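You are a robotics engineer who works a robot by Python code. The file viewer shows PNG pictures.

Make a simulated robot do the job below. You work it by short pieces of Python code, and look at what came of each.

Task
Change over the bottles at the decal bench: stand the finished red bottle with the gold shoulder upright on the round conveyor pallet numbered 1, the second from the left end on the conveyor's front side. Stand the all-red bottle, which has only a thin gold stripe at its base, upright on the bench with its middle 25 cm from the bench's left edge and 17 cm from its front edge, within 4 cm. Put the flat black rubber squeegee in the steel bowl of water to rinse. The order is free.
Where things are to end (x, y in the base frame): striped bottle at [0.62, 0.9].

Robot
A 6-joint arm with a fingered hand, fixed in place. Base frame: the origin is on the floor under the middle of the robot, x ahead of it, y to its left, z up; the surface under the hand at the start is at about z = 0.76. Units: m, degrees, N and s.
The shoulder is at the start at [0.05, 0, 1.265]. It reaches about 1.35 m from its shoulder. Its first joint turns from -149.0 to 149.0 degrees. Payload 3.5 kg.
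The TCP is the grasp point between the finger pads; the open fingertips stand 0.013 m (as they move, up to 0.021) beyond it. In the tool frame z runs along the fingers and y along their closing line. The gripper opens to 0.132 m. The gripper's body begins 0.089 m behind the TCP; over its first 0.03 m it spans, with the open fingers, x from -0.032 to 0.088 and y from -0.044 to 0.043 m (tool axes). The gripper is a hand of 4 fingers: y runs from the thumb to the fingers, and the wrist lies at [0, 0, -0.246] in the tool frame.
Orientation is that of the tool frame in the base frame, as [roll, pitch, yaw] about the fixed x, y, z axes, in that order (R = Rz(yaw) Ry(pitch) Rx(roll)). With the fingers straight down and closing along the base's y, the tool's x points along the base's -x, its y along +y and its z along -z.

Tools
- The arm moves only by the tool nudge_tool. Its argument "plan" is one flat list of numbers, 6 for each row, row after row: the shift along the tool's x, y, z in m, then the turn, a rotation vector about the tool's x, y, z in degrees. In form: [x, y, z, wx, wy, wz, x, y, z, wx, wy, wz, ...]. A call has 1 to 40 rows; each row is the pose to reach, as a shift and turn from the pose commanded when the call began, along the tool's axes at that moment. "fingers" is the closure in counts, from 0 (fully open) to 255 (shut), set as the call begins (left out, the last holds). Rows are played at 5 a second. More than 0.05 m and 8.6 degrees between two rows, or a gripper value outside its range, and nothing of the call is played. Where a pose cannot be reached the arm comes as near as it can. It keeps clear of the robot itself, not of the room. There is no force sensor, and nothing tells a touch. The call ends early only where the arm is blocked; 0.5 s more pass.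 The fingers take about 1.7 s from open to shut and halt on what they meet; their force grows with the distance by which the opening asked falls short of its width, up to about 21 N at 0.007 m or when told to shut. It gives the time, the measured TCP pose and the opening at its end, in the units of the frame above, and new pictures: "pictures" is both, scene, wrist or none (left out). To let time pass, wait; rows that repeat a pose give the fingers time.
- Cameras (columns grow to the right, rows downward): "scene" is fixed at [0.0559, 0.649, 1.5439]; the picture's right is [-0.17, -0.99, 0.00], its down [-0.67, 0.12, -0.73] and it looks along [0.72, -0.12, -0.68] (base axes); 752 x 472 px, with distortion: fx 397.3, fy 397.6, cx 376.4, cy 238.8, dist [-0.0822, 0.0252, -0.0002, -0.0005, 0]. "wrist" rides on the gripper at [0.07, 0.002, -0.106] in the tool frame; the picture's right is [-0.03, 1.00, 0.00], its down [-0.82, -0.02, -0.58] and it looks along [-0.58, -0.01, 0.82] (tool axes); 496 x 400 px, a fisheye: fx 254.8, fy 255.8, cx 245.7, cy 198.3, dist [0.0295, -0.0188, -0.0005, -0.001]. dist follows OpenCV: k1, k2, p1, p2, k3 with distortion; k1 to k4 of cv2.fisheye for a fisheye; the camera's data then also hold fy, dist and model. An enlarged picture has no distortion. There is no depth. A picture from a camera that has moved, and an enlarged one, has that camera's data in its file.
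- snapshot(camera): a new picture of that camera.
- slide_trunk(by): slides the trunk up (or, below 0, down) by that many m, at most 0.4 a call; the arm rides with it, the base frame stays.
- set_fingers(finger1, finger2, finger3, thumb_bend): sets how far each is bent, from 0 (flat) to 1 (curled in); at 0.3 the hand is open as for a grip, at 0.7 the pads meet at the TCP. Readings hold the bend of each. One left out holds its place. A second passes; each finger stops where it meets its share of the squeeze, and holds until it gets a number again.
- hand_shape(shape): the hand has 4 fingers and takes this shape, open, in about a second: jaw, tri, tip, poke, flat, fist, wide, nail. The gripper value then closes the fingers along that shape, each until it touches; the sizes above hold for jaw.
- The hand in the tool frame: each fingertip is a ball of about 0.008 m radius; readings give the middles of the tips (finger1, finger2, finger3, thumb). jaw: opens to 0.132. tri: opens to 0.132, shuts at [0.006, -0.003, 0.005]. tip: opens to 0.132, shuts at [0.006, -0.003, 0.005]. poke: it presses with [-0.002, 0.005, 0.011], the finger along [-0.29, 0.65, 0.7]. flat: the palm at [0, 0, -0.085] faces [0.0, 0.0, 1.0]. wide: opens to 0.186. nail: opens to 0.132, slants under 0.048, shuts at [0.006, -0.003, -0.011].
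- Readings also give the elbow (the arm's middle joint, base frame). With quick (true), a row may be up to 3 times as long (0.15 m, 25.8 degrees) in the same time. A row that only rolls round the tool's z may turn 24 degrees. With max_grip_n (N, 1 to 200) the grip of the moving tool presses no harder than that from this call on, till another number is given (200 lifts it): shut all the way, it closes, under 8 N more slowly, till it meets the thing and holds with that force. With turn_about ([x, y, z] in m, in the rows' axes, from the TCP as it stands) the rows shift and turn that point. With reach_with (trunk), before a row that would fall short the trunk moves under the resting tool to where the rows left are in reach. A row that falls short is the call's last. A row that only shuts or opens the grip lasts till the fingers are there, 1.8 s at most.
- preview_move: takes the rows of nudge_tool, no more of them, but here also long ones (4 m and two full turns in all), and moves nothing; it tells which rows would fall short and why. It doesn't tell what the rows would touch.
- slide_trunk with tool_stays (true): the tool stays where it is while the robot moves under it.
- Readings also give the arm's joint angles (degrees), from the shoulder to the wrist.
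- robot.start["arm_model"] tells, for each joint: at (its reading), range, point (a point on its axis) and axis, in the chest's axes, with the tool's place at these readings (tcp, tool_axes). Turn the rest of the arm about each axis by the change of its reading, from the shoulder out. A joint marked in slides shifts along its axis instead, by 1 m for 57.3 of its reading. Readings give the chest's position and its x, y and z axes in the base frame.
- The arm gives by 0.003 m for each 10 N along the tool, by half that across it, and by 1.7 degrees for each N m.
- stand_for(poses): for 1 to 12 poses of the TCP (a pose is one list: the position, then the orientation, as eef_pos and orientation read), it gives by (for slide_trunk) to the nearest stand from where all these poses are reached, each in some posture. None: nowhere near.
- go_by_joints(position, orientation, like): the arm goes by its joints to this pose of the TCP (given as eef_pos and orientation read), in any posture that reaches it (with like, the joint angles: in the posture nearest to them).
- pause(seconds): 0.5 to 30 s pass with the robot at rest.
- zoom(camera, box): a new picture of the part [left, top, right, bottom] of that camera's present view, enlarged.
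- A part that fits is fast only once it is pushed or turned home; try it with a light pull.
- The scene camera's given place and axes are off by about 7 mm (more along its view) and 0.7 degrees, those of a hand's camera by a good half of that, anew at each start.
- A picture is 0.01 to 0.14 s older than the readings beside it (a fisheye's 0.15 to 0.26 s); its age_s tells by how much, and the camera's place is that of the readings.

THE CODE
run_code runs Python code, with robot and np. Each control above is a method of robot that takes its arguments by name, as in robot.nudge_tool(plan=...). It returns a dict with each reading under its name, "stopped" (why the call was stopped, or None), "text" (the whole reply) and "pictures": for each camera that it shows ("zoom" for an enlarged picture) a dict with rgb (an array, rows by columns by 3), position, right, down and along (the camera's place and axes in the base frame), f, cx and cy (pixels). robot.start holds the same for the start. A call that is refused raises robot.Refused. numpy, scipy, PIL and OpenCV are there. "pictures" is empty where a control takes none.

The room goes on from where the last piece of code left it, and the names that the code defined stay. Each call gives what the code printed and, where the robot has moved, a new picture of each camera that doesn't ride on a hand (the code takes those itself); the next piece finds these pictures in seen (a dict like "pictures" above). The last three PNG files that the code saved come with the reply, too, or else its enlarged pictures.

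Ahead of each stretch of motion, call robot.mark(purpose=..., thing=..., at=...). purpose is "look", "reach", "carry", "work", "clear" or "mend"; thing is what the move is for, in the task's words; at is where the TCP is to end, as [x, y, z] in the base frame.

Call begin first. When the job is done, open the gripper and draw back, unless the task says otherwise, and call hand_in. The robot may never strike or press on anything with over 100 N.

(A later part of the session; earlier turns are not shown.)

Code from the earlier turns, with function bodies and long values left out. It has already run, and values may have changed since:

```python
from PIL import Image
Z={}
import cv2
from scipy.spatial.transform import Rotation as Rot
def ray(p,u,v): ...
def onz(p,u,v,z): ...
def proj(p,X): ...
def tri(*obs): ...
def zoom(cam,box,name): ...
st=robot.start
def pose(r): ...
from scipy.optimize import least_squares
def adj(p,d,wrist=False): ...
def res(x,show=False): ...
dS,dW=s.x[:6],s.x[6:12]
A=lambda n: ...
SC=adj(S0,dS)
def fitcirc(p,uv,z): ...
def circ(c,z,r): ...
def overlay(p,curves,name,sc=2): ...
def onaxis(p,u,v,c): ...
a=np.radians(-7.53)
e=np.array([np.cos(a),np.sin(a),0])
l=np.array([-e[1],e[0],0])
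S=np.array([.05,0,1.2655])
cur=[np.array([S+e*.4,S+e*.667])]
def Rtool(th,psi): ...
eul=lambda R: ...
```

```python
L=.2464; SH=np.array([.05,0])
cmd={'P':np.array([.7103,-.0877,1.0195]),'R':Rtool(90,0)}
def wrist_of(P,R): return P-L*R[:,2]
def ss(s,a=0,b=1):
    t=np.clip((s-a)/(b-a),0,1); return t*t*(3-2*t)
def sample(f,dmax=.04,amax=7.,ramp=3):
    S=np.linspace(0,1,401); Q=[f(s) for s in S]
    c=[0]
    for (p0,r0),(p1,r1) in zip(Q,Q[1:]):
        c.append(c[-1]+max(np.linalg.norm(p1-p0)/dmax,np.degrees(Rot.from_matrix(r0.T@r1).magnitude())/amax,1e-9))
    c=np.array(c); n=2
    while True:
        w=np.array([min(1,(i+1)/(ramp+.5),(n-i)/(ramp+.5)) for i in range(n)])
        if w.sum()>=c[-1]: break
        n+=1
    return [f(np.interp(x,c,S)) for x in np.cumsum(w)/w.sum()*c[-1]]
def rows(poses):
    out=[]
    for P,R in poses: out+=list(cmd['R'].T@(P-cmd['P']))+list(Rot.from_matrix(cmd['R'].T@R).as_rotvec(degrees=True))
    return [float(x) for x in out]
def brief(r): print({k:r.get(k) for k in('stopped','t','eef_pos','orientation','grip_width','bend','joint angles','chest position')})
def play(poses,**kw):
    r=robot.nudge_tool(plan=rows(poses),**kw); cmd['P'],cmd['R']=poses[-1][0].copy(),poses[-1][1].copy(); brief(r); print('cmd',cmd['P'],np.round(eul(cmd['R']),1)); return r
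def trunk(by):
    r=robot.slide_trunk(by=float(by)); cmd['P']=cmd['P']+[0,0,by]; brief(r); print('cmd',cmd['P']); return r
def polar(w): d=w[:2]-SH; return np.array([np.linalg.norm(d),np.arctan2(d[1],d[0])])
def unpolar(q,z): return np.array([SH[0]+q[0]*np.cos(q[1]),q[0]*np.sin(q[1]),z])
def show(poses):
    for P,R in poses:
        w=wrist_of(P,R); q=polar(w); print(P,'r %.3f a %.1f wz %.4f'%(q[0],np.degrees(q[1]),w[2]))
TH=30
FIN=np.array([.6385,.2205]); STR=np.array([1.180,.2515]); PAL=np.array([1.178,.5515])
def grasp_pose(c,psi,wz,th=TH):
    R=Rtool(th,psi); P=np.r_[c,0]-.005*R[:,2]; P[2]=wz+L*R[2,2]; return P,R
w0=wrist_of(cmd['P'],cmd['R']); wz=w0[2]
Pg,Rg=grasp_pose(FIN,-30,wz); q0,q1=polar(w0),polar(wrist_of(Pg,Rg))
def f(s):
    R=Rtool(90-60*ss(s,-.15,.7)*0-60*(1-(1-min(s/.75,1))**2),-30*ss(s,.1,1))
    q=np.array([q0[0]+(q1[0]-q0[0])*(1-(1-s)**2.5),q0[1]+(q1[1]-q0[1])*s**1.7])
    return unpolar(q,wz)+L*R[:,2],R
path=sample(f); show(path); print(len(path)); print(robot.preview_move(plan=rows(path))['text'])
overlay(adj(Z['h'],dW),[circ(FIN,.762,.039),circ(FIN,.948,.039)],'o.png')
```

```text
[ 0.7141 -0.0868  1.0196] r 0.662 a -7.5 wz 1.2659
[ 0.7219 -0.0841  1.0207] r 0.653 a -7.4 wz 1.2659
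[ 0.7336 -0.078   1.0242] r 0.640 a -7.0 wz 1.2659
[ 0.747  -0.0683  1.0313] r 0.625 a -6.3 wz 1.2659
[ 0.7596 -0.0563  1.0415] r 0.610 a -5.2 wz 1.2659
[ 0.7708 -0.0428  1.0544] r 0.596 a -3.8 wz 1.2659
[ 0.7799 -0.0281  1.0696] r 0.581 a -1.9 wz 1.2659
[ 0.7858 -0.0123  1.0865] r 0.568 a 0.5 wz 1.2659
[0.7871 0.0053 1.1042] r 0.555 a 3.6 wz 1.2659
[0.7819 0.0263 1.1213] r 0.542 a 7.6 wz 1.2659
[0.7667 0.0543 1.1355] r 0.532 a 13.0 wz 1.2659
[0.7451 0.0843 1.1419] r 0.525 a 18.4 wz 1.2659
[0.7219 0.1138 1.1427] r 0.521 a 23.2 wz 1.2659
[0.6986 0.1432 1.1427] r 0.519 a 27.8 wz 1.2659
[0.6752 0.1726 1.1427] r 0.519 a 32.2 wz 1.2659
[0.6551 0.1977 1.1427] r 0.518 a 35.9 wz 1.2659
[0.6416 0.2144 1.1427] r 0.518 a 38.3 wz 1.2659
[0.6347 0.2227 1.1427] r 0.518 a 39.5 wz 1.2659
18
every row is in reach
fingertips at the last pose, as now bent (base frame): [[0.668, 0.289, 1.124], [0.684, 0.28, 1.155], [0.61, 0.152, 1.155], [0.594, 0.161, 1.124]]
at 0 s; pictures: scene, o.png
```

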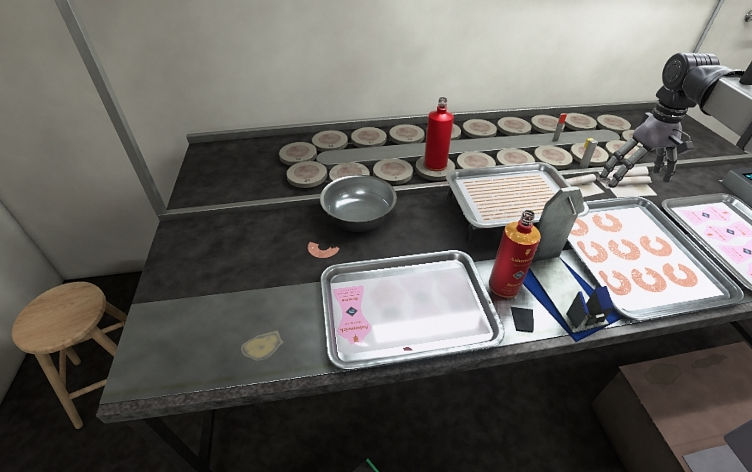

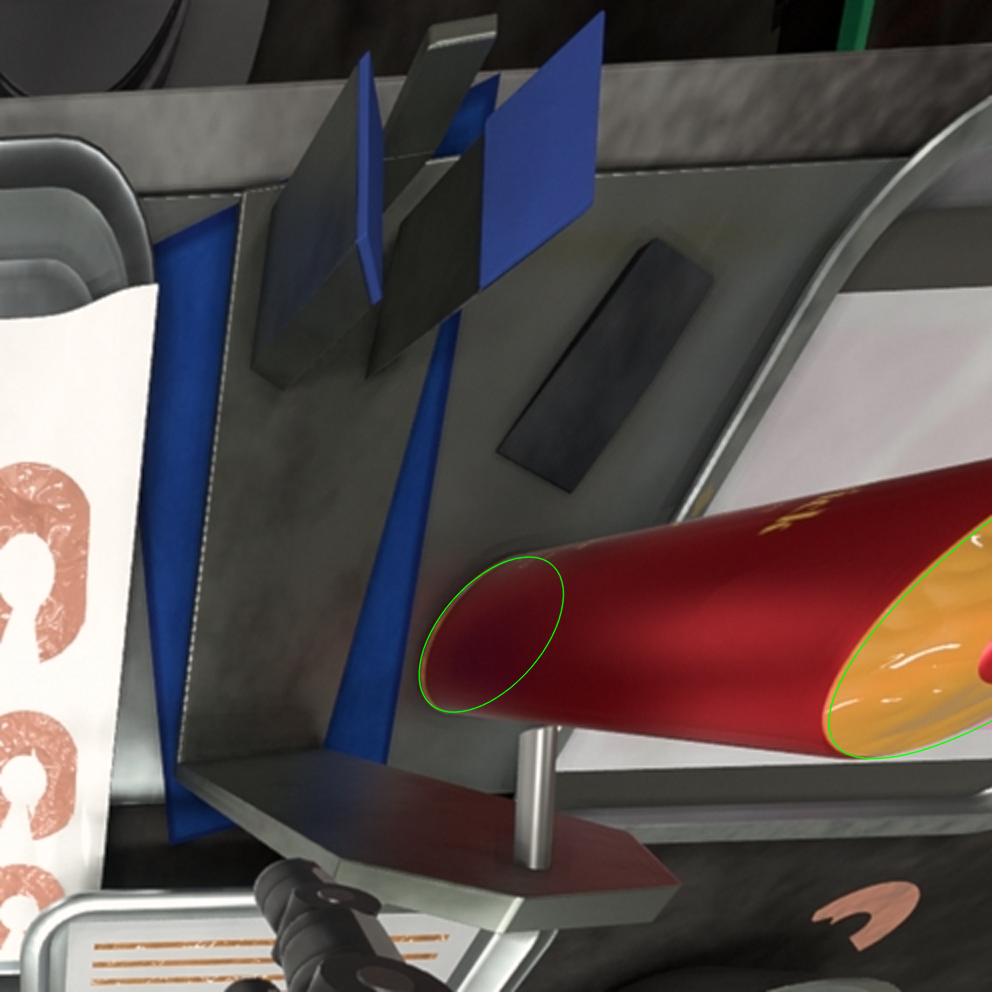

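```python
robot.mark(purpose='reach',thing='finished red bottle with the gold shoulder',at=[float(Pg[0]),float(Pg[1]),.912])
r=play(path,fingers=0,pictures='wrist')
W1=r['pictures']['wrist']; Image.fromarray(W1['rgb']).resize((992,800),Image.LANCZOS).save('w.png')
```

```text
{'stopped': None, 't': 4.1, 'eef_pos': [0.6346, 0.2225, 1.142], 'orientation': [-179.9, 60.3, 150.2], 'grip_width': 0.132, 'bend': [0.3, 0.3, 0.3, 0.3], 'joint angles': [-39.5, 0.0, 1.1, 1.0, -58.7, -72.2, -10.6], 'chest position': [0.0018, -0.0001, 1.264]}
cmd [0.6347 0.2227 1.1427] [-180.   60.  150.]
at 4 s; pictures: scene, w.png
```

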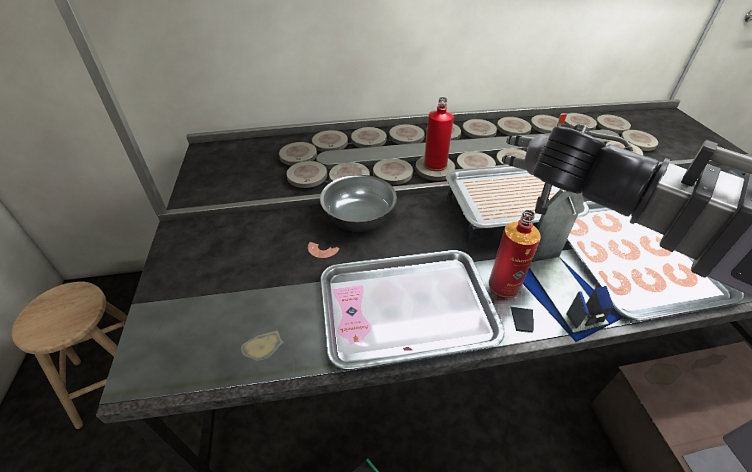

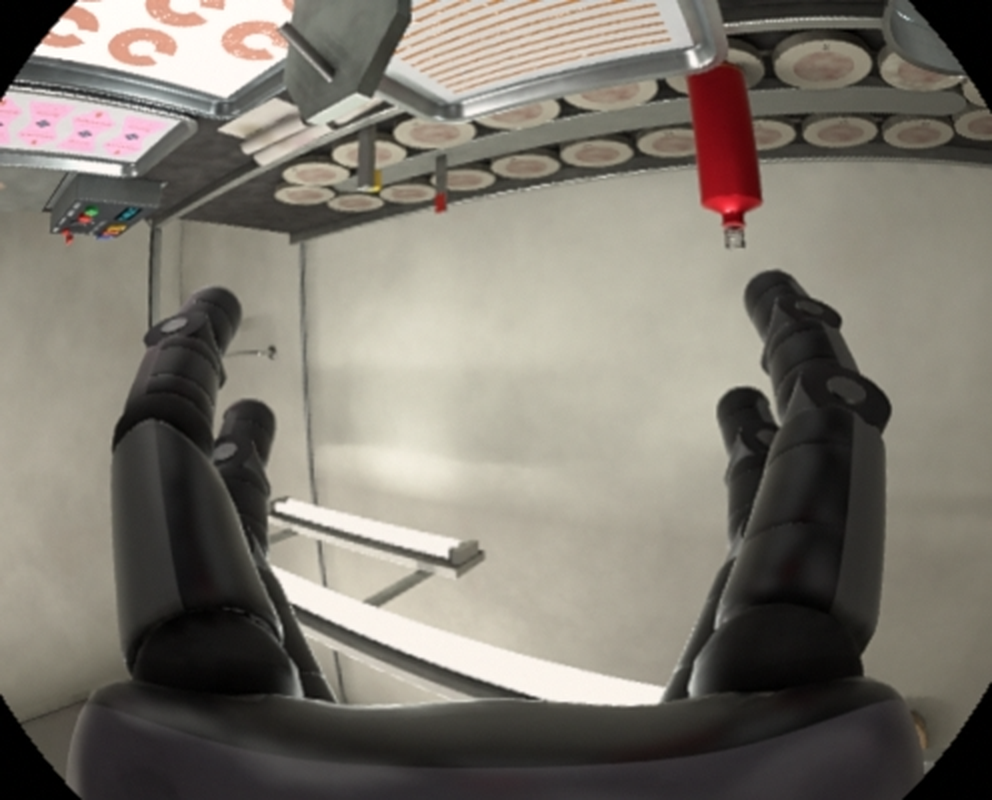

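```python
r=trunk(-.230)
def wshot(name='w.png',curves=None):
    p=robot.snapshot(camera='wrist')['pictures']['wrist']
    overlay(adj(p,dW),curves or [],name); return p
W2=wshot(curves=[circ(FIN,z,.039) for z in (.85,.9,.948)])
zoom('scene',[440,170,620,330],'o')
```

```text
{'stopped': None, 't': 7.2, 'eef_pos': [0.6357, 0.223, 0.9122], 'orientation': [-180.0, 60.0, 150.2], 'grip_width': 0.132, 'bend': [0.3, 0.3, 0.3, 0.3], 'joint angles': [-39.4, 0.0, 1.1, 1.0, -58.3, -72.2, -10.7], 'chest position': [-0.0001, -0.001, 1.0363]}
cmd [0.6347 0.2227 0.9127]
o (472, 752, 3) 1134.5 -75.0 202.4 [ 0.7184 -0.1245 -0.6844]
at 7 s; pictures: scene, w.png, z_o.png
```

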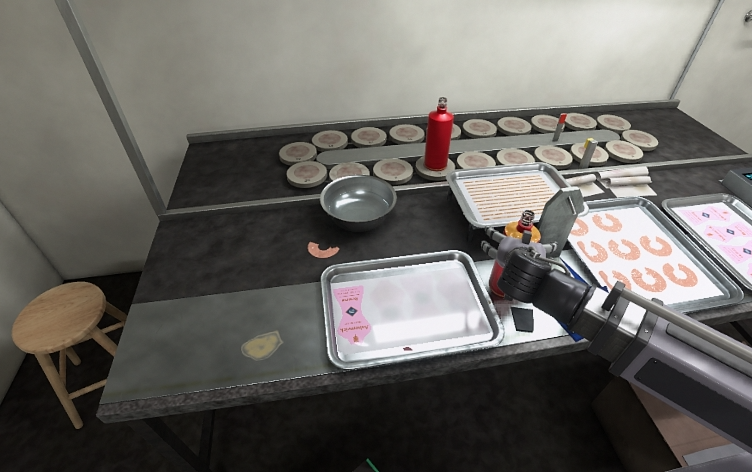

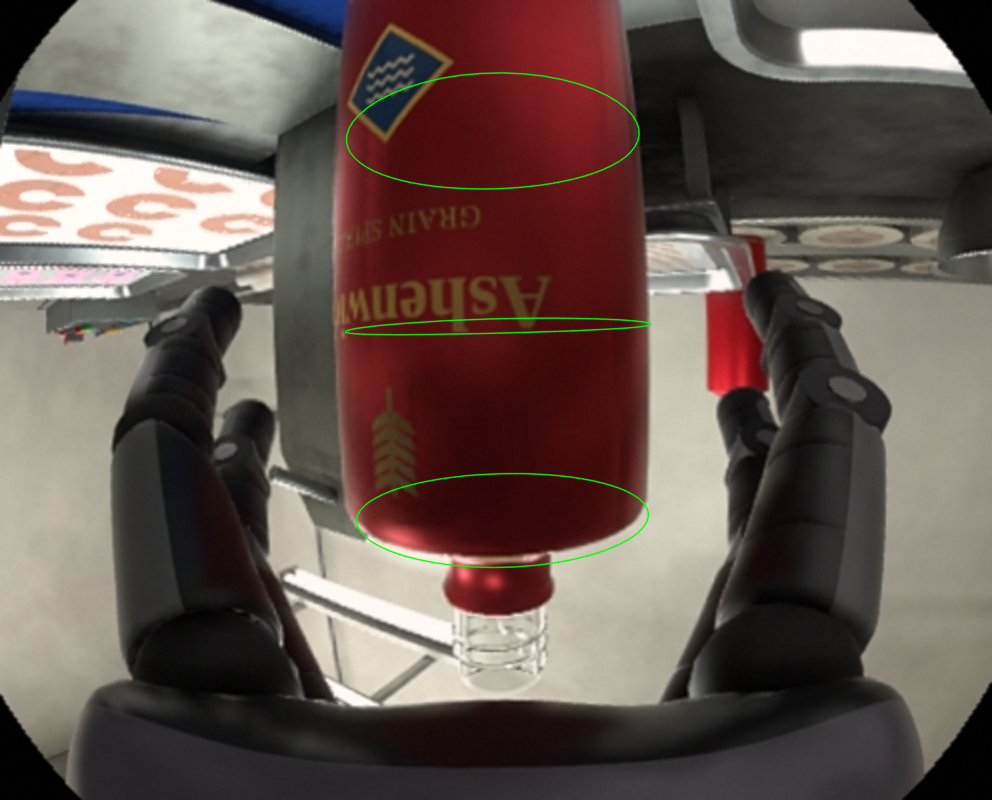

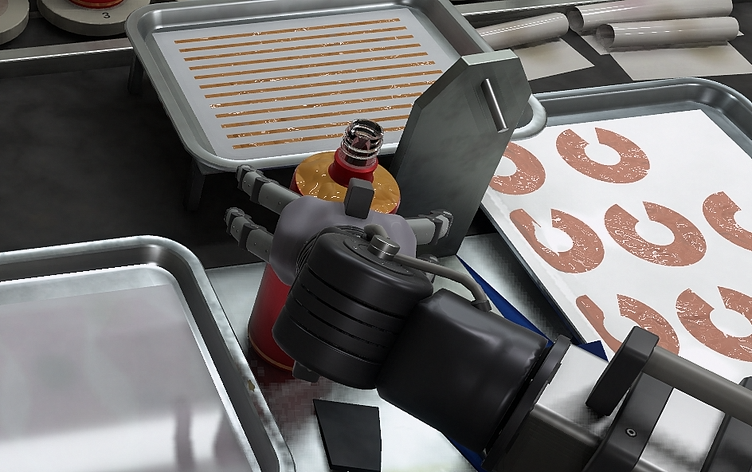

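```python
r=play([(cmd['P'],cmd['R'])],fingers=255)
print(r['fingertips'])
W3=wshot(curves=[circ(FIN,z,.039) for z in (.85,.9,.948)])
zoom('scene',[440,170,620,330],'o')
```

```text
{'stopped': None, 't': 10.3, 'eef_pos': [0.636, 0.223, 0.9118], 'orientation': [-179.9, 59.9, 150.2], 'grip_width': 0.0714, 'bend': [0.49, 0.48, 0.48, 0.48], 'joint angles': [-39.4, 0.0, 1.2, 1.1, -58.2, -72.2, -10.8], 'chest position': [0.0, -0.001, 1.0363]}
cmd [0.6347 0.2227 0.9127] [-180.   60.  150.]
[[0.0175, 0.043, 0.0052], [-0.0177, 0.0438, 0.005], [-0.0186, -0.044, 0.0049], [0.0185, -0.0438, 0.0049]]
o (472, 752, 3) 1134.5 -75.0 202.4 [ 0.7184 -0.1245 -0.6844]
at 10 s; pictures: scene, w.png, z_o.png
```

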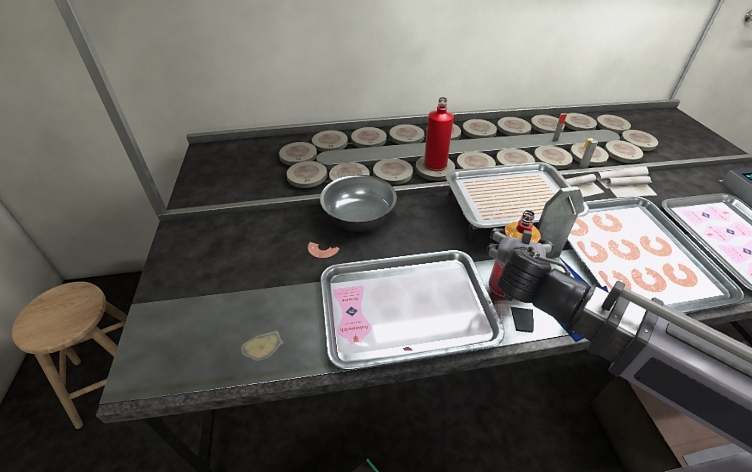

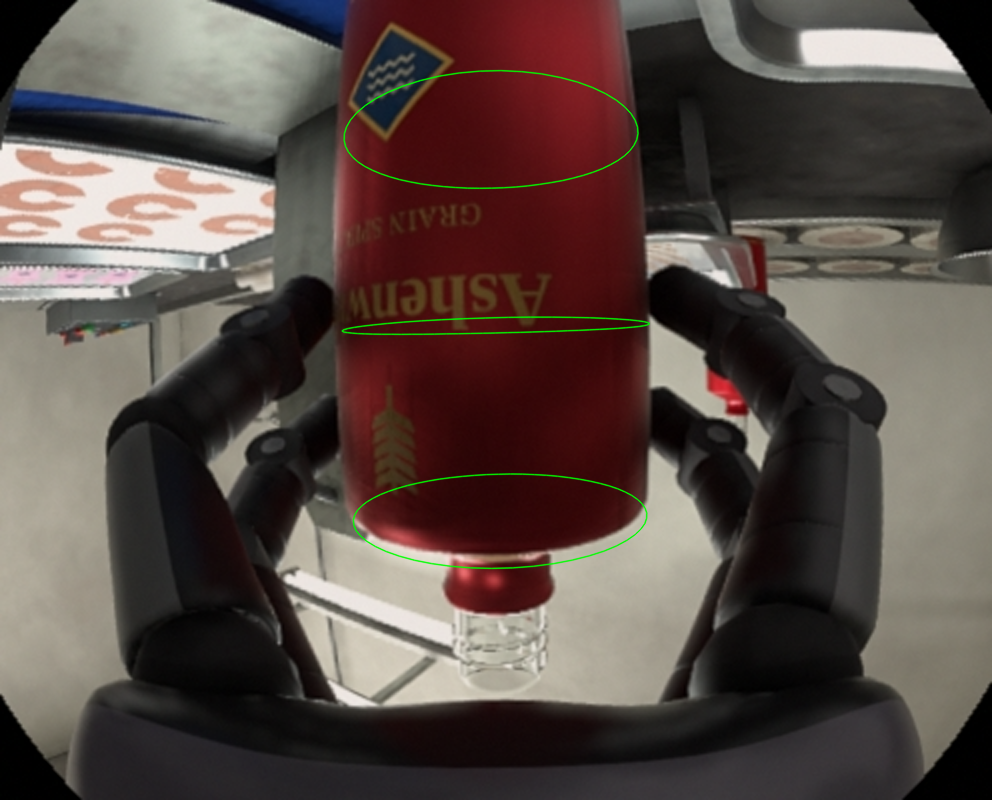

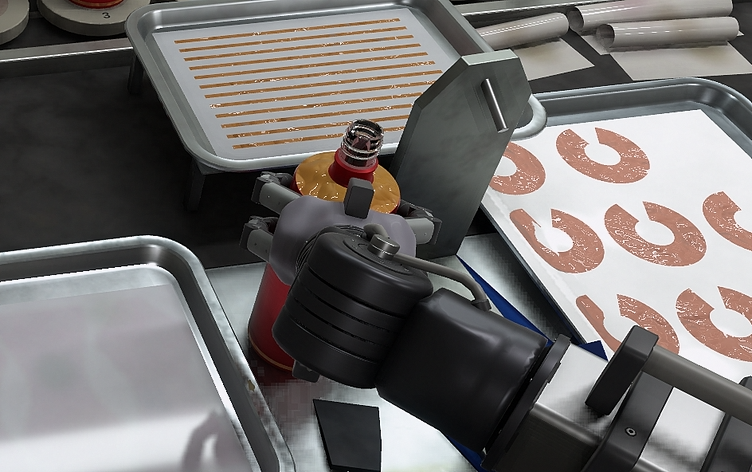

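```python
robot.mark(purpose='carry',thing='finished red bottle with the gold shoulder',at=[1.174,.5515,.927])
r=trunk(.105)
print(r['fingertips'])
W4=wshot(curves=[circ(FIN,z+.105,.039) for z in (.85,.9,.948)])
p=zoom('scene',[440,150,620,310],'o')
overlay(A('o'),[circ(FIN,.762+.105,.039),circ(FIN,.948+.105,.039),circ(FIN,1.001+.105,.013)],'z_o.png')
```

```text
{'stopped': None, 't': 12.0, 'eef_pos': [0.6355, 0.223, 1.0178], 'orientation': [-179.9, 60.1, 150.2], 'grip_width': 0.0704, 'bend': [0.49, 0.49, 0.48, 0.48], 'joint angles': [-39.4, 0.0, 1.2, 1.1, -58.5, -72.2, -10.7], 'chest position': [0.0012, -0.0007, 1.141]}
cmd [0.6347 0.2227 1.0177]
[[0.0175, 0.043, 0.0052], [-0.0176, 0.0429, 0.0047], [-0.0186, -0.044, 0.0049], [0.0185, -0.0438, 0.0049]]
o (472, 752, 3) 1134.5 -74.7 261.6 [ 0.7184 -0.1245 -0.6844]
at 12 s; pictures: scene, w.png, z_o.png
```

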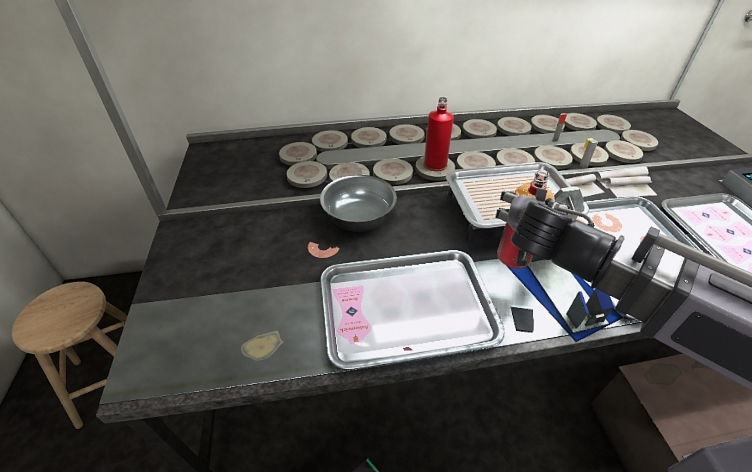

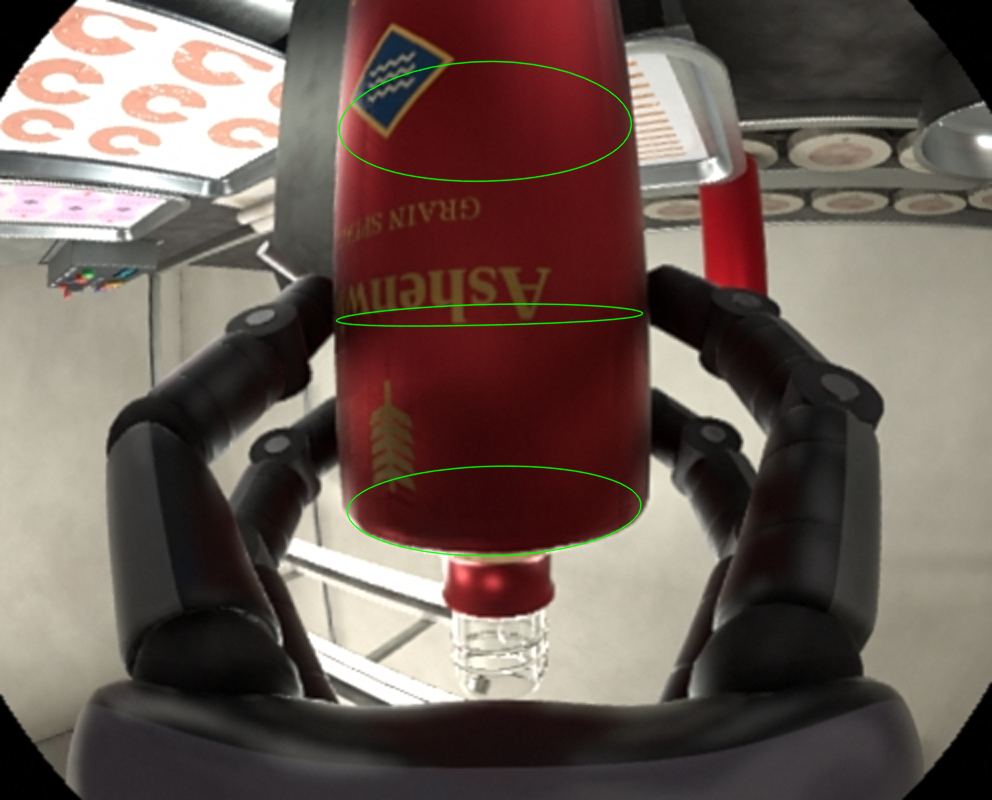

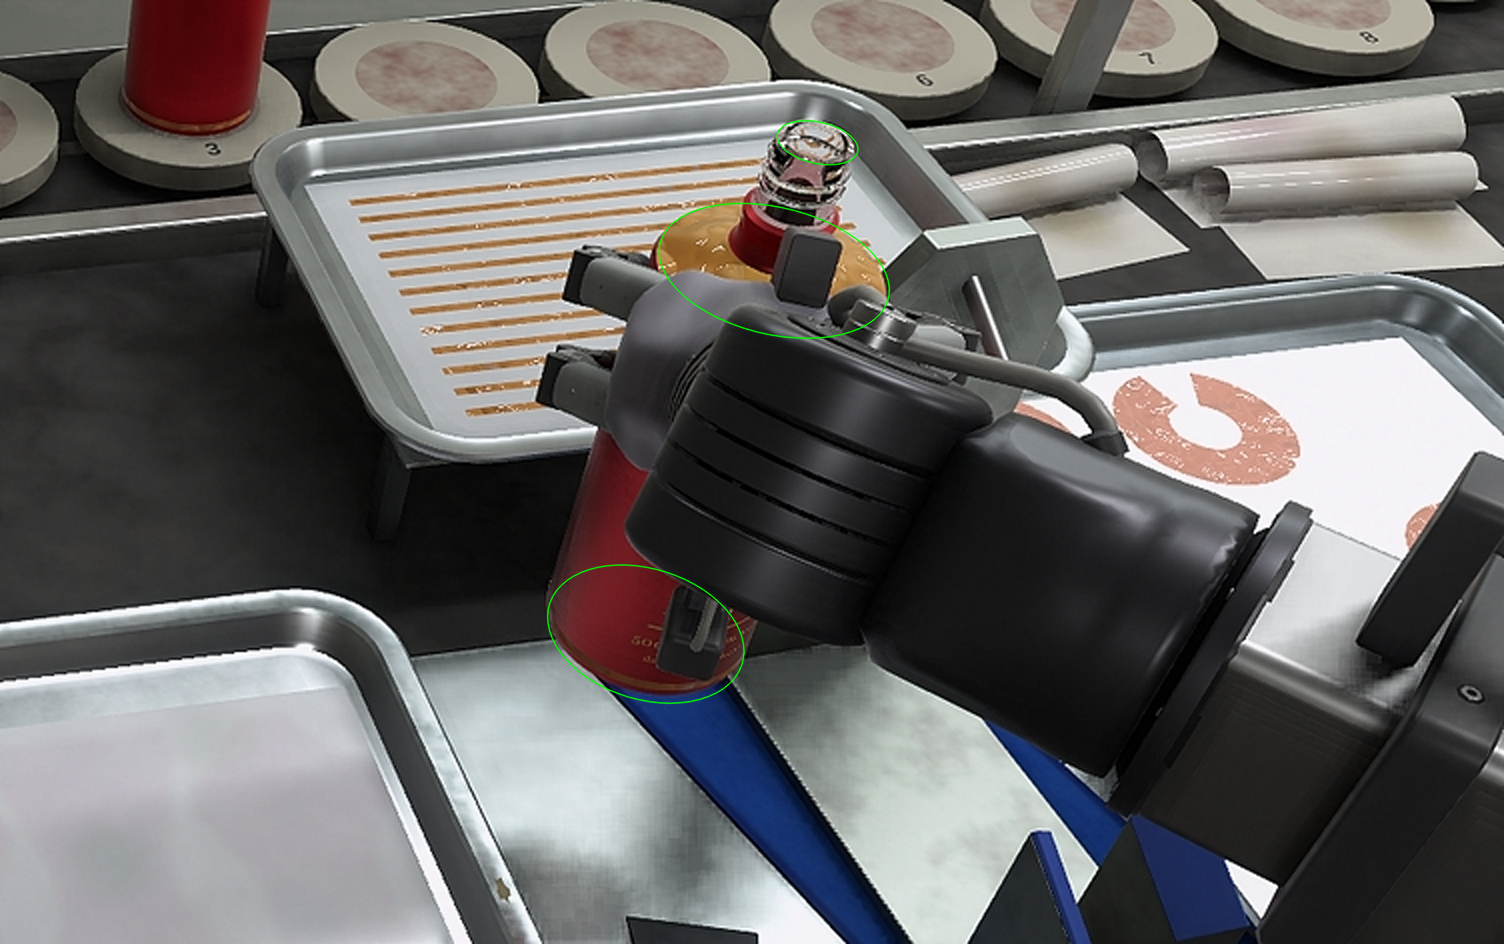

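```python
def bez(pts,s):
    pts=[np.array(p,float) for p in pts]
    while len(pts)>1: pts=[a*(1-s)+b*s for a,b in zip(pts,pts[1:])]
    return pts[0]
wz=wrist_of(cmd['P'],cmd['R'])[2]
f=lambda s: grasp_pose(bez([FIN,[.70,.44],PAL],s),-30+30*s,wz)
path=sample(f,ramp=4); show(path)
t=robot.preview_move(plan=rows(path))['text']; print(t)
if t.startswith('every'):
    r=play(path); print(r['fingertips'])
    W5=wshot(curves=[circ(PAL,z+.105,.039) for z in (.85,.9,.948)]+[circ(PAL,.777,.068)])
    p=zoom('scene',[290,70,420,210],'o')
    overlay(A('o'),[circ(PAL,.762+.105,.039),circ(PAL,.948+.105,.039),circ(PAL,1.001+.105,.013)],'z_o.png')
```

```text
[0.6371 0.2307 1.0177] r 0.523 a 39.9 wz 1.1409
[0.6428 0.2465 1.0177] r 0.534 a 40.7 wz 1.1409
[0.6532 0.2694 1.0177] r 0.551 a 41.5 wz 1.1409
[0.6705 0.2982 1.0177] r 0.576 a 42.2 wz 1.1409
[0.6937 0.3279 1.0177] r 0.605 a 42.5 wz 1.1409
[0.7201 0.3549 1.0177] r 0.636 a 42.4 wz 1.1409
[0.749  0.3792 1.0177] r 0.667 a 41.9 wz 1.1409
[0.7797 0.4012 1.0177] r 0.698 a 41.3 wz 1.1409
[0.8117 0.4212 1.0177] r 0.730 a 40.5 wz 1.1409
[0.8449 0.4393 1.0177] r 0.762 a 39.6 wz 1.1409
[0.8788 0.4559 1.0177] r 0.794 a 38.7 wz 1.1409
[0.9134 0.471  1.0177] r 0.826 a 37.8 wz 1.1409
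[0.9485 0.485  1.0177] r 0.859 a 36.8 wz 1.1409
[0.984  0.4979 1.0177] r 0.891 a 35.9 wz 1.1409
[1.0198 0.5098 1.0177] r 0.924 a 34.9 wz 1.1409
[1.0559 0.5208 1.0177] r 0.957 a 34.0 wz 1.1409
[1.0923 0.5311 1.0177] r 0.990 a 33.1 wz 1.1409
[1.1247 0.5396 1.0177] r 1.020 a 32.3 wz 1.1409
[1.1492 0.5457 1.0177] r 1.042 a 31.8 wz 1.1409
[1.1655 0.5496 1.0177] r 1.057 a 31.4 wz 1.1409
[1.1737 0.5515 1.0177] r 1.064 a 31.2 wz 1.1409
every row is in reach
fingertips at the last pose, as now bent (base frame): [[1.17, 0.595, 0.999], [1.188, 0.595, 1.031], [1.188, 0.508, 1.031], [1.169, 0.508, 0.999]]
{'stopped': None, 't': 16.7, 'eef_pos': [1.1754, 0.5515, 1.0169], 'orientation': [-179.9, 60.1, -179.9], 'grip_width': 0.0702, 'bend': [0.49, 0.49, 0.48, 0.48], 'joint angles': [-31.2, 0.0, 16.8, 16.7, -42.3, -42.2, -39.3], 'chest position': [0.0013, -0.0006, 1.1409]}
cmd [1.1737 0.5515 1.0177] [180.  60. 180.]
[[0.0175, 0.043, 0.0052], [-0.0176, 0.0429, 0.0047], [-0.0186, -0.044, 0.0049], [0.0185, -0.0438, 0.0049]]
o (472, 752, 3) 1311.4 447.8 566.4 [ 0.7184 -0.1245 -0.6844]
at 17 s; pictures: scene, w.png, z_o.png
```

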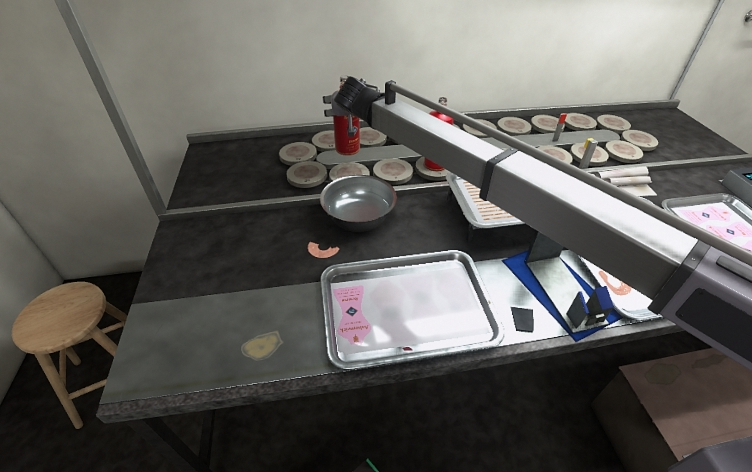

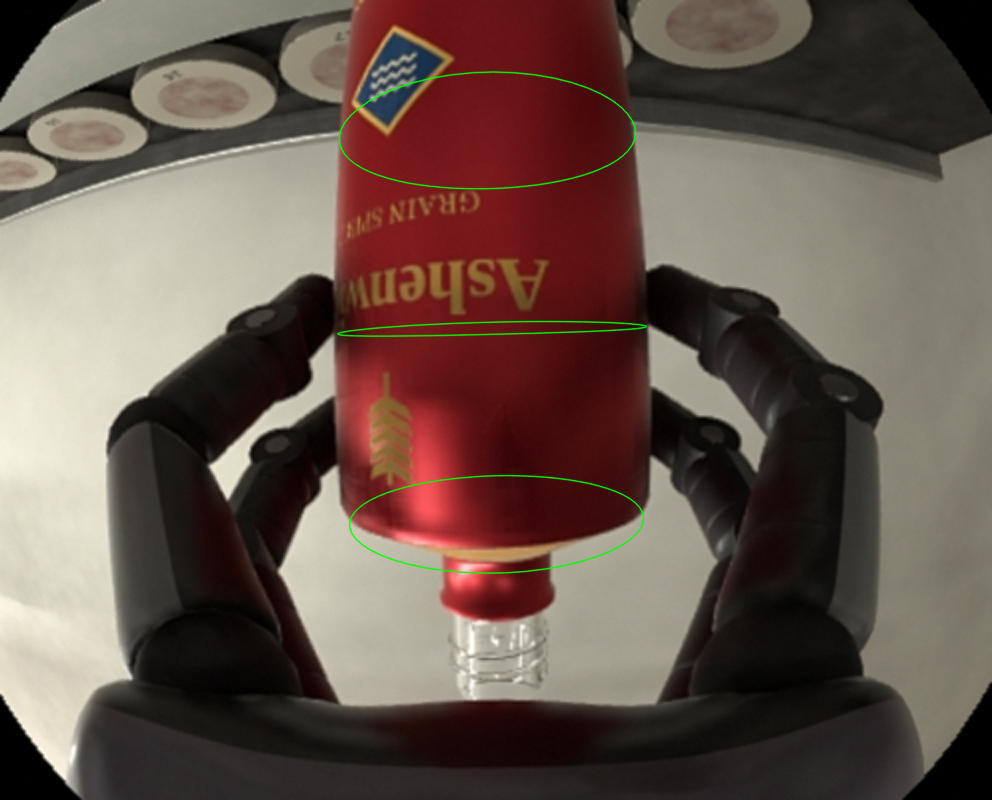

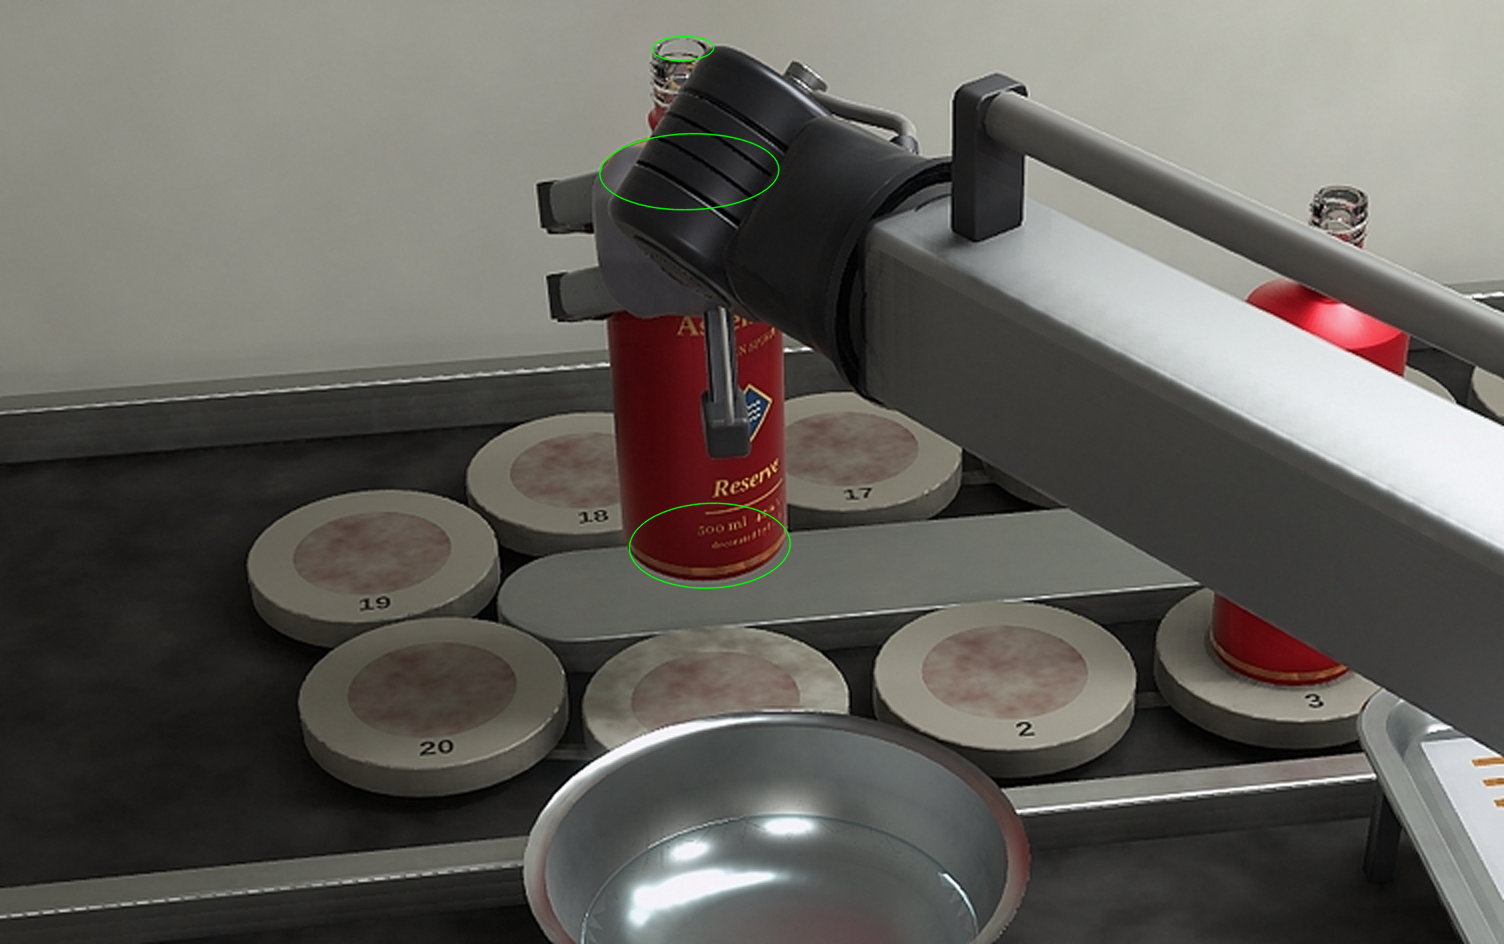

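```python
def raycyl(p,u,v,c,rad):
    o,d=ray(p,u,v); m=o[:2]-c; a=d[:2]@d[:2]; b=m@d[:2]; t=(-b-np.sqrt(b*b-a*(m@m-rad*rad)))/a; return o+t*d
# wrist camera in a nominal tool frame so that reading noise drops out
def wcam(p,P,R):
    q=dict(p); P0,R0=pose(st); w=st['pictures']['wrist']
    q['position']=P+R@np.array([.07,.002,-.106])
    for k in('right','down','along'): q[k]=R@(Rtool(90,0).T@w[k])
    return adj(q,dW)
Pn,Rn=np.array([0,0,0.]),Rtool(30,0)
C=wcam(W3,Pn,Rn); c0=np.array([.002,0.])
ref=[(394,82),(528,328),(389,386),(473,215),(390,24),(452,62)]
now=[(396,80),(528,311),(386,374),(472,202),(393,26),(453,59)]
X=[raycyl(C,u/2,v/2,c0,.039) for u,v in ref]+[raycyl(C,250,276,c0,.039),raycyl(C,250,306.5,c0,.016)]
now+=[(500,545),(500,619)]
X=np.array(X); print(X)
def fr(x): return (proj(C,Rot.from_euler('y',x[0]).apply(X)+[x[1],0,x[2]])-np.array(now)/2).ravel()
s=least_squares(fr,[0,0,0],x_scale=[1,.1,.1]); print(np.degrees(s.x[0]),s.x[1:],s.fun)
for t in (0,-2,-4,-6):
    Rb=Rot.from_euler('y',t,degrees=True); T=np.array([1.1754,.5515,1.0169])
    print(t,proj(A('o'),Rb.apply([[.002,0,.089],[.002-.039,0,-.15]])+T+[s.x[1],0,s.x[2]])*2+1)
```

```text
[[-0.0321 -0.019  -0.0616]
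 [-0.0365  0.006  -0.0096]
 [-0.0312 -0.0204  0.0003]
 [-0.0369 -0.0032 -0.0303]
 [-0.0311 -0.0206 -0.0778]
 [-0.0364 -0.0068 -0.0627]
 [-0.037   0.0001  0.0316]
 [-0.014  -0.0004  0.0578]]
-4.00390208524925 [-0.0015 -0.0002] [ 0.4232 -0.4155 -0.0805  0.5532  0.4332 -0.145   0.431  -0.2123  0.3587
  0.0721  0.0889 -0.0816 -0.1421 -0.0326 -0.0286  0.1755]
0 [[682.9846  50.6858]
 [719.4853 590.1324]]
-2 [[683.775   53.5067]
 [718.3039 586.4184]]
-4 [[684.5824  56.5971]
 [717.104  582.3541]]
-6 [[685.4056  59.9545]
 [715.8869 577.9471]]
at 17 s; pictures: none, as the robot has not moved
```

```python
print('str top',tri((A('k'),389,47),(adj(W1,dW),735/2,247/2)))
print('pal2',tri((A('m'),561,100),(adj(W1,dW),823/2,65/2)),tri((A('m'),561,100),(adj(W4,dW),839/2,151/2)))
wz=wrist_of(cmd['P'],cmd['R'])[2]
def hold_pose(c,psi,wz,th,ahead):
    R=Rtool(th,psi); h=np.array([np.cos(np.radians(psi)),np.sin(np.radians(psi))])
    return np.r_[np.array(c)-ahead*h,wz+L*R[2,2]],R
path=[hold_pose(PAL,0,wz,30+4.5*k,.0043-.0015*k) for k in (.3,.75,1)]
r=play(path)
r=trunk(.777+.150-.001-r['eef_pos'][2])
W6=wshot()
p=zoom('scene',[290,90,420,230],'o')
overlay(A('o'),[circ(PAL,.777,.039),circ(PAL,.963,.039),circ(PAL,1.016,.013)],'z_o.png')
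```

```text
str top (array([1.182 , 0.2516, 1.0158]), [0.0003, 0.0003])
pal2 (array([1.181 , 0.4019, 0.774 ]), [0.0015, 0.0015]) (array([1.1873, 0.4012, 0.7697]), [0.0019, 0.0019])
{'stopped': None, 't': 17.7, 'eef_pos': [1.1761, 0.5528, 1.0014], 'orientation': [179.9, 55.9, 179.9], 'grip_width': 0.0702, 'bend': [0.49, 0.49, 0.48, 0.48], 'joint angles': [-30.9, 0.0, 17.1, 17.0, -37.1, -44.8, -43.1], 'chest position': [0.0014, -0.0006, 1.1409]}
cmd [1.1752 0.5515 1.0013] [180.   55.5 180. ]
{'stopped': None, 't': 19.1, 'eef_pos': [1.1737, 0.553, 0.9283], 'orientation': [-179.9, 55.9, -179.9], 'grip_width': 0.0702, 'bend': [0.49, 0.49, 0.48, 0.48], 'joint angles': [-30.9, 0.0, 17.1, 17.0, -37.1, -44.7, -43.2], 'chest position': [-0.0002, -0.0001, 1.0663]}
cmd [1.1752 0.5515 0.9259]
o (472, 752, 3) 1319.4 448.1 500.7 [ 0.7184 -0.1245 -0.6844]
at 19 s; pictures: scene, w.png, z_o.png
```

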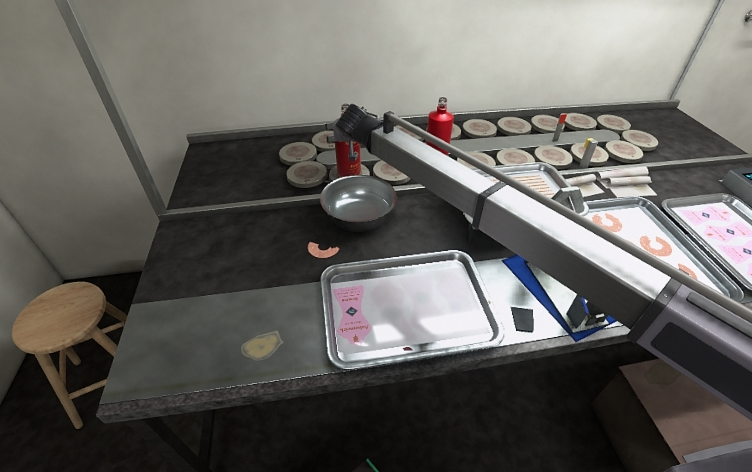

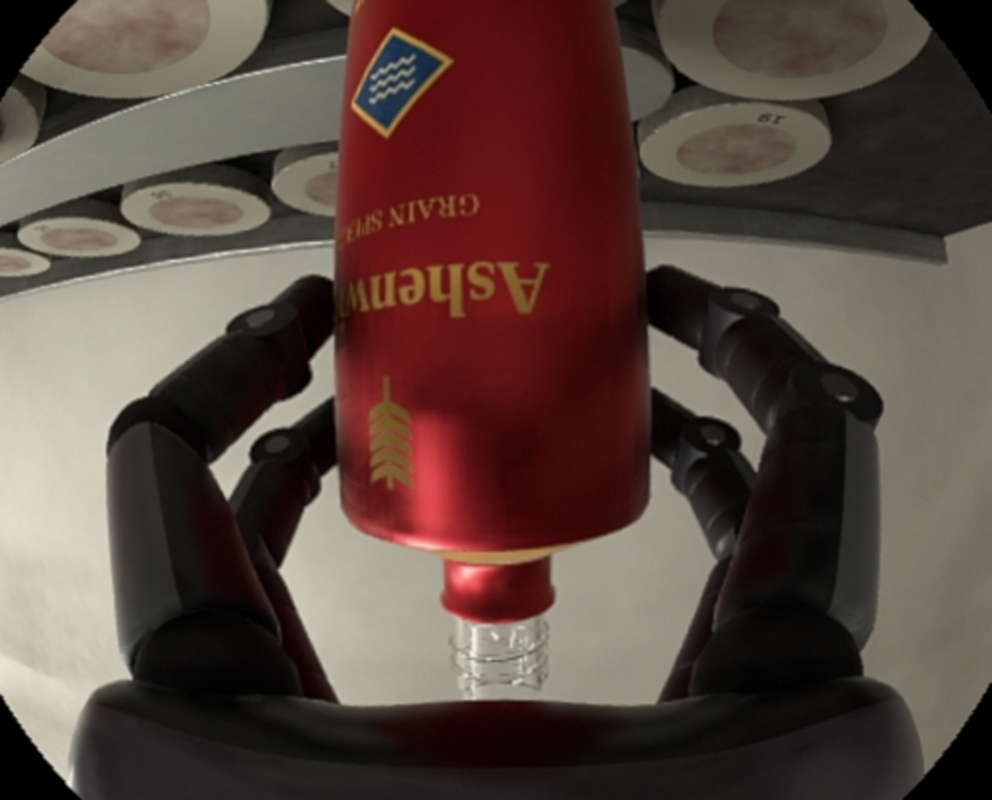

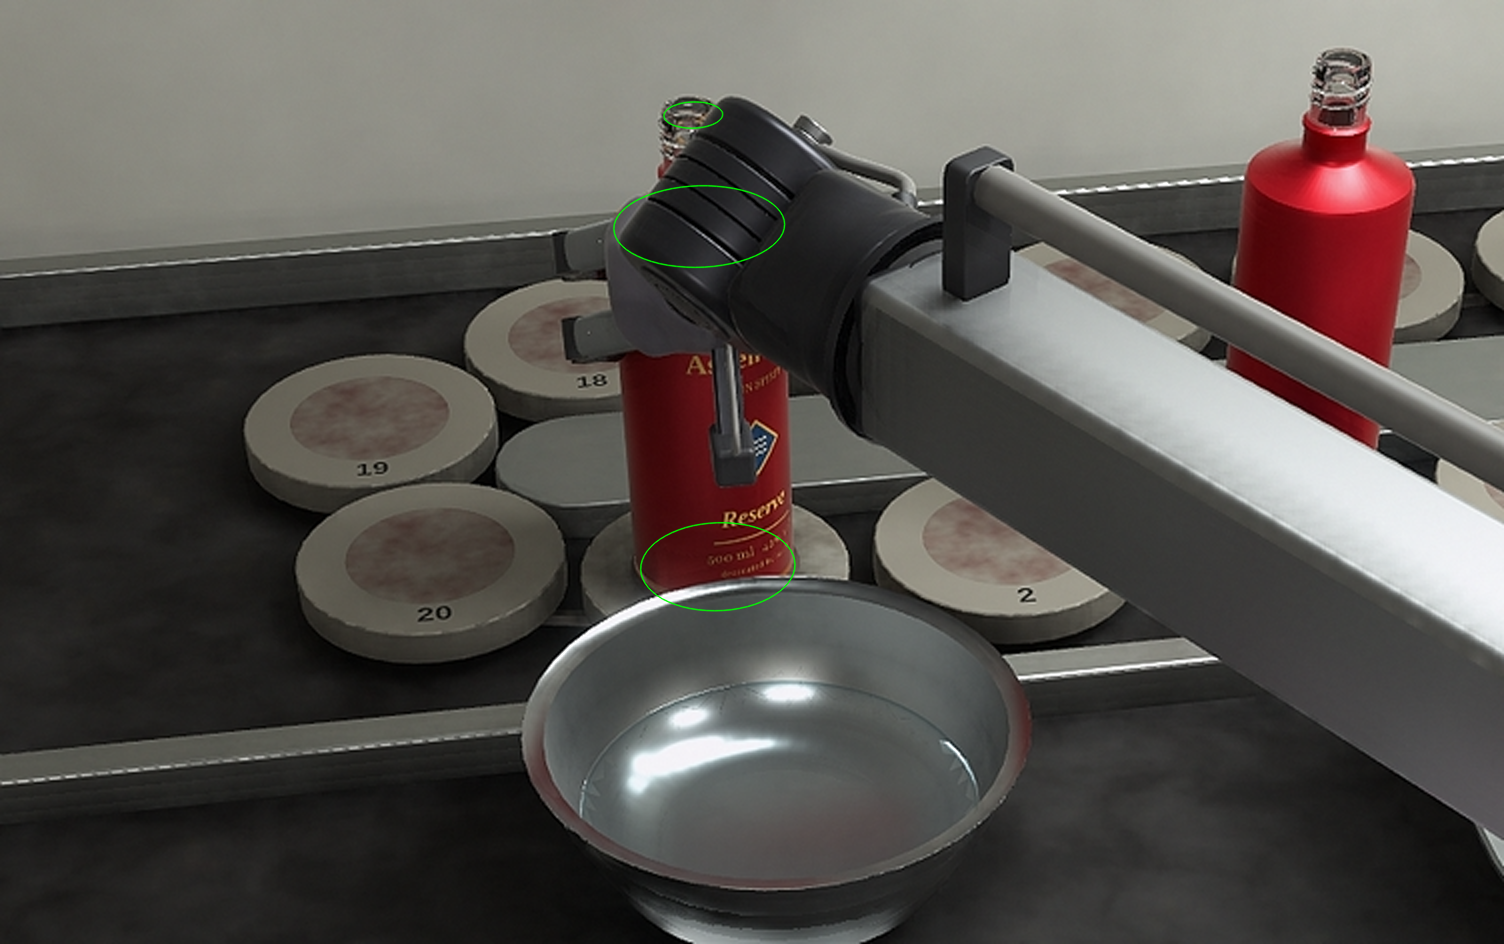

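```python
robot.mark(purpose='clear',thing='finished red bottle with the gold shoulder',at=[1.175,.5515,.926])
r=play([(cmd['P'],cmd['R'])],fingers=0)
W7=wshot()
wz=wrist_of(cmd['P'],cmd['R'])[2]
STR=np.array([1.181,.2515])
Pg,Rg=grasp_pose(STR,-20,wz,33); P0=cmd['P'].copy()
def f(s):
    R=Rtool(34.5-1.5*s,-20*ss(s,.25,.8))
    xy=bez([P0[:2],[1.05,.5515],[1.04,.50],[1.04,.33],[1.05,.300],Pg[:2]],s)
    return np.r_[xy,wz+L*R[2,2]],R
path=sample(f,dmax=.035)
FP=np.array([[sx*.018,sy*y,z] for sx in(1,-1) for sy in(1,-1) for y,z in((.074,.005),(.07,-.02),(.058,-.045))])
def clear(poses,c): return min(np.linalg.norm((FP@R.T+P)[:,:2]-c,axis=1).min() for P,R in poses)-.039-.009
dense=[f(s) for s in np.linspace(0,1,200)]
show(path); print(clear(dense,PAL),clear(dense,STR),clear(dense[:1],PAL),clear(dense[-1:],STR)); print(robot.preview_move(plan=rows(path))['text'])
```

```text
{'stopped': None, 't': 20.9, 'eef_pos': [1.1766, 0.5518, 0.9257], 'orientation': [179.9, 55.6, 179.8], 'grip_width': 0.132, 'bend': [0.3, 0.3, 0.3, 0.3], 'joint angles': [-30.9, 0.0, 17.1, 17.0, -37.0, -44.9, -43.2], 'chest position': [0.0001, 0.0002, 1.0651]}
cmd [1.1752 0.5515 0.9259] [180.   55.5 180. ]
[1.1659 0.5514 0.926 ] r 1.066 a 31.1 wz 1.0655
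[1.1473 0.5502 0.9262] r 1.050 a 31.6 wz 1.0655
[1.12   0.5449 0.9265] r 1.024 a 32.2 wz 1.0655
[1.0912 0.5301 0.927 ] r 0.991 a 32.3 wz 1.0655
[1.0705 0.5053 0.9274] r 0.960 a 31.8 wz 1.0655
[1.0586 0.4751 0.9279] r 0.938 a 31.0 wz 1.0655
[1.0529 0.443  0.9283] r 0.924 a 30.1 wz 1.0655
[1.0517 0.4105 0.9287] r 0.915 a 29.1 wz 1.0655
[1.0548 0.3781 0.9291] r 0.911 a 27.9 wz 1.0655
[1.0628 0.3466 0.9295] r 0.912 a 26.5 wz 1.0655
[1.0773 0.3175 0.93  ] r 0.919 a 24.9 wz 1.0655
[1.0989 0.2933 0.9304] r 0.929 a 23.0 wz 1.0655
[1.1259 0.2752 0.9308] r 0.947 a 21.4 wz 1.0655
[1.1511 0.2632 0.9311] r 0.967 a 20.2 wz 1.0655
[1.1684 0.2562 0.9312] r 0.980 a 19.5 wz 1.0655
[1.1771 0.2529 0.9313] r 0.987 a 19.1 wz 1.0655
0.01715763843538426 0.018304890888893824 0.01715763843538426 0.018304890888893824
every row is in reach
fingertips at the last pose, as now bent (base frame): [[1.198, 0.325, 0.913], [1.216, 0.318, 0.943], [1.166, 0.179, 0.943], [1.147, 0.186, 0.912]]
at 21 s; pictures: scene, w.png
```

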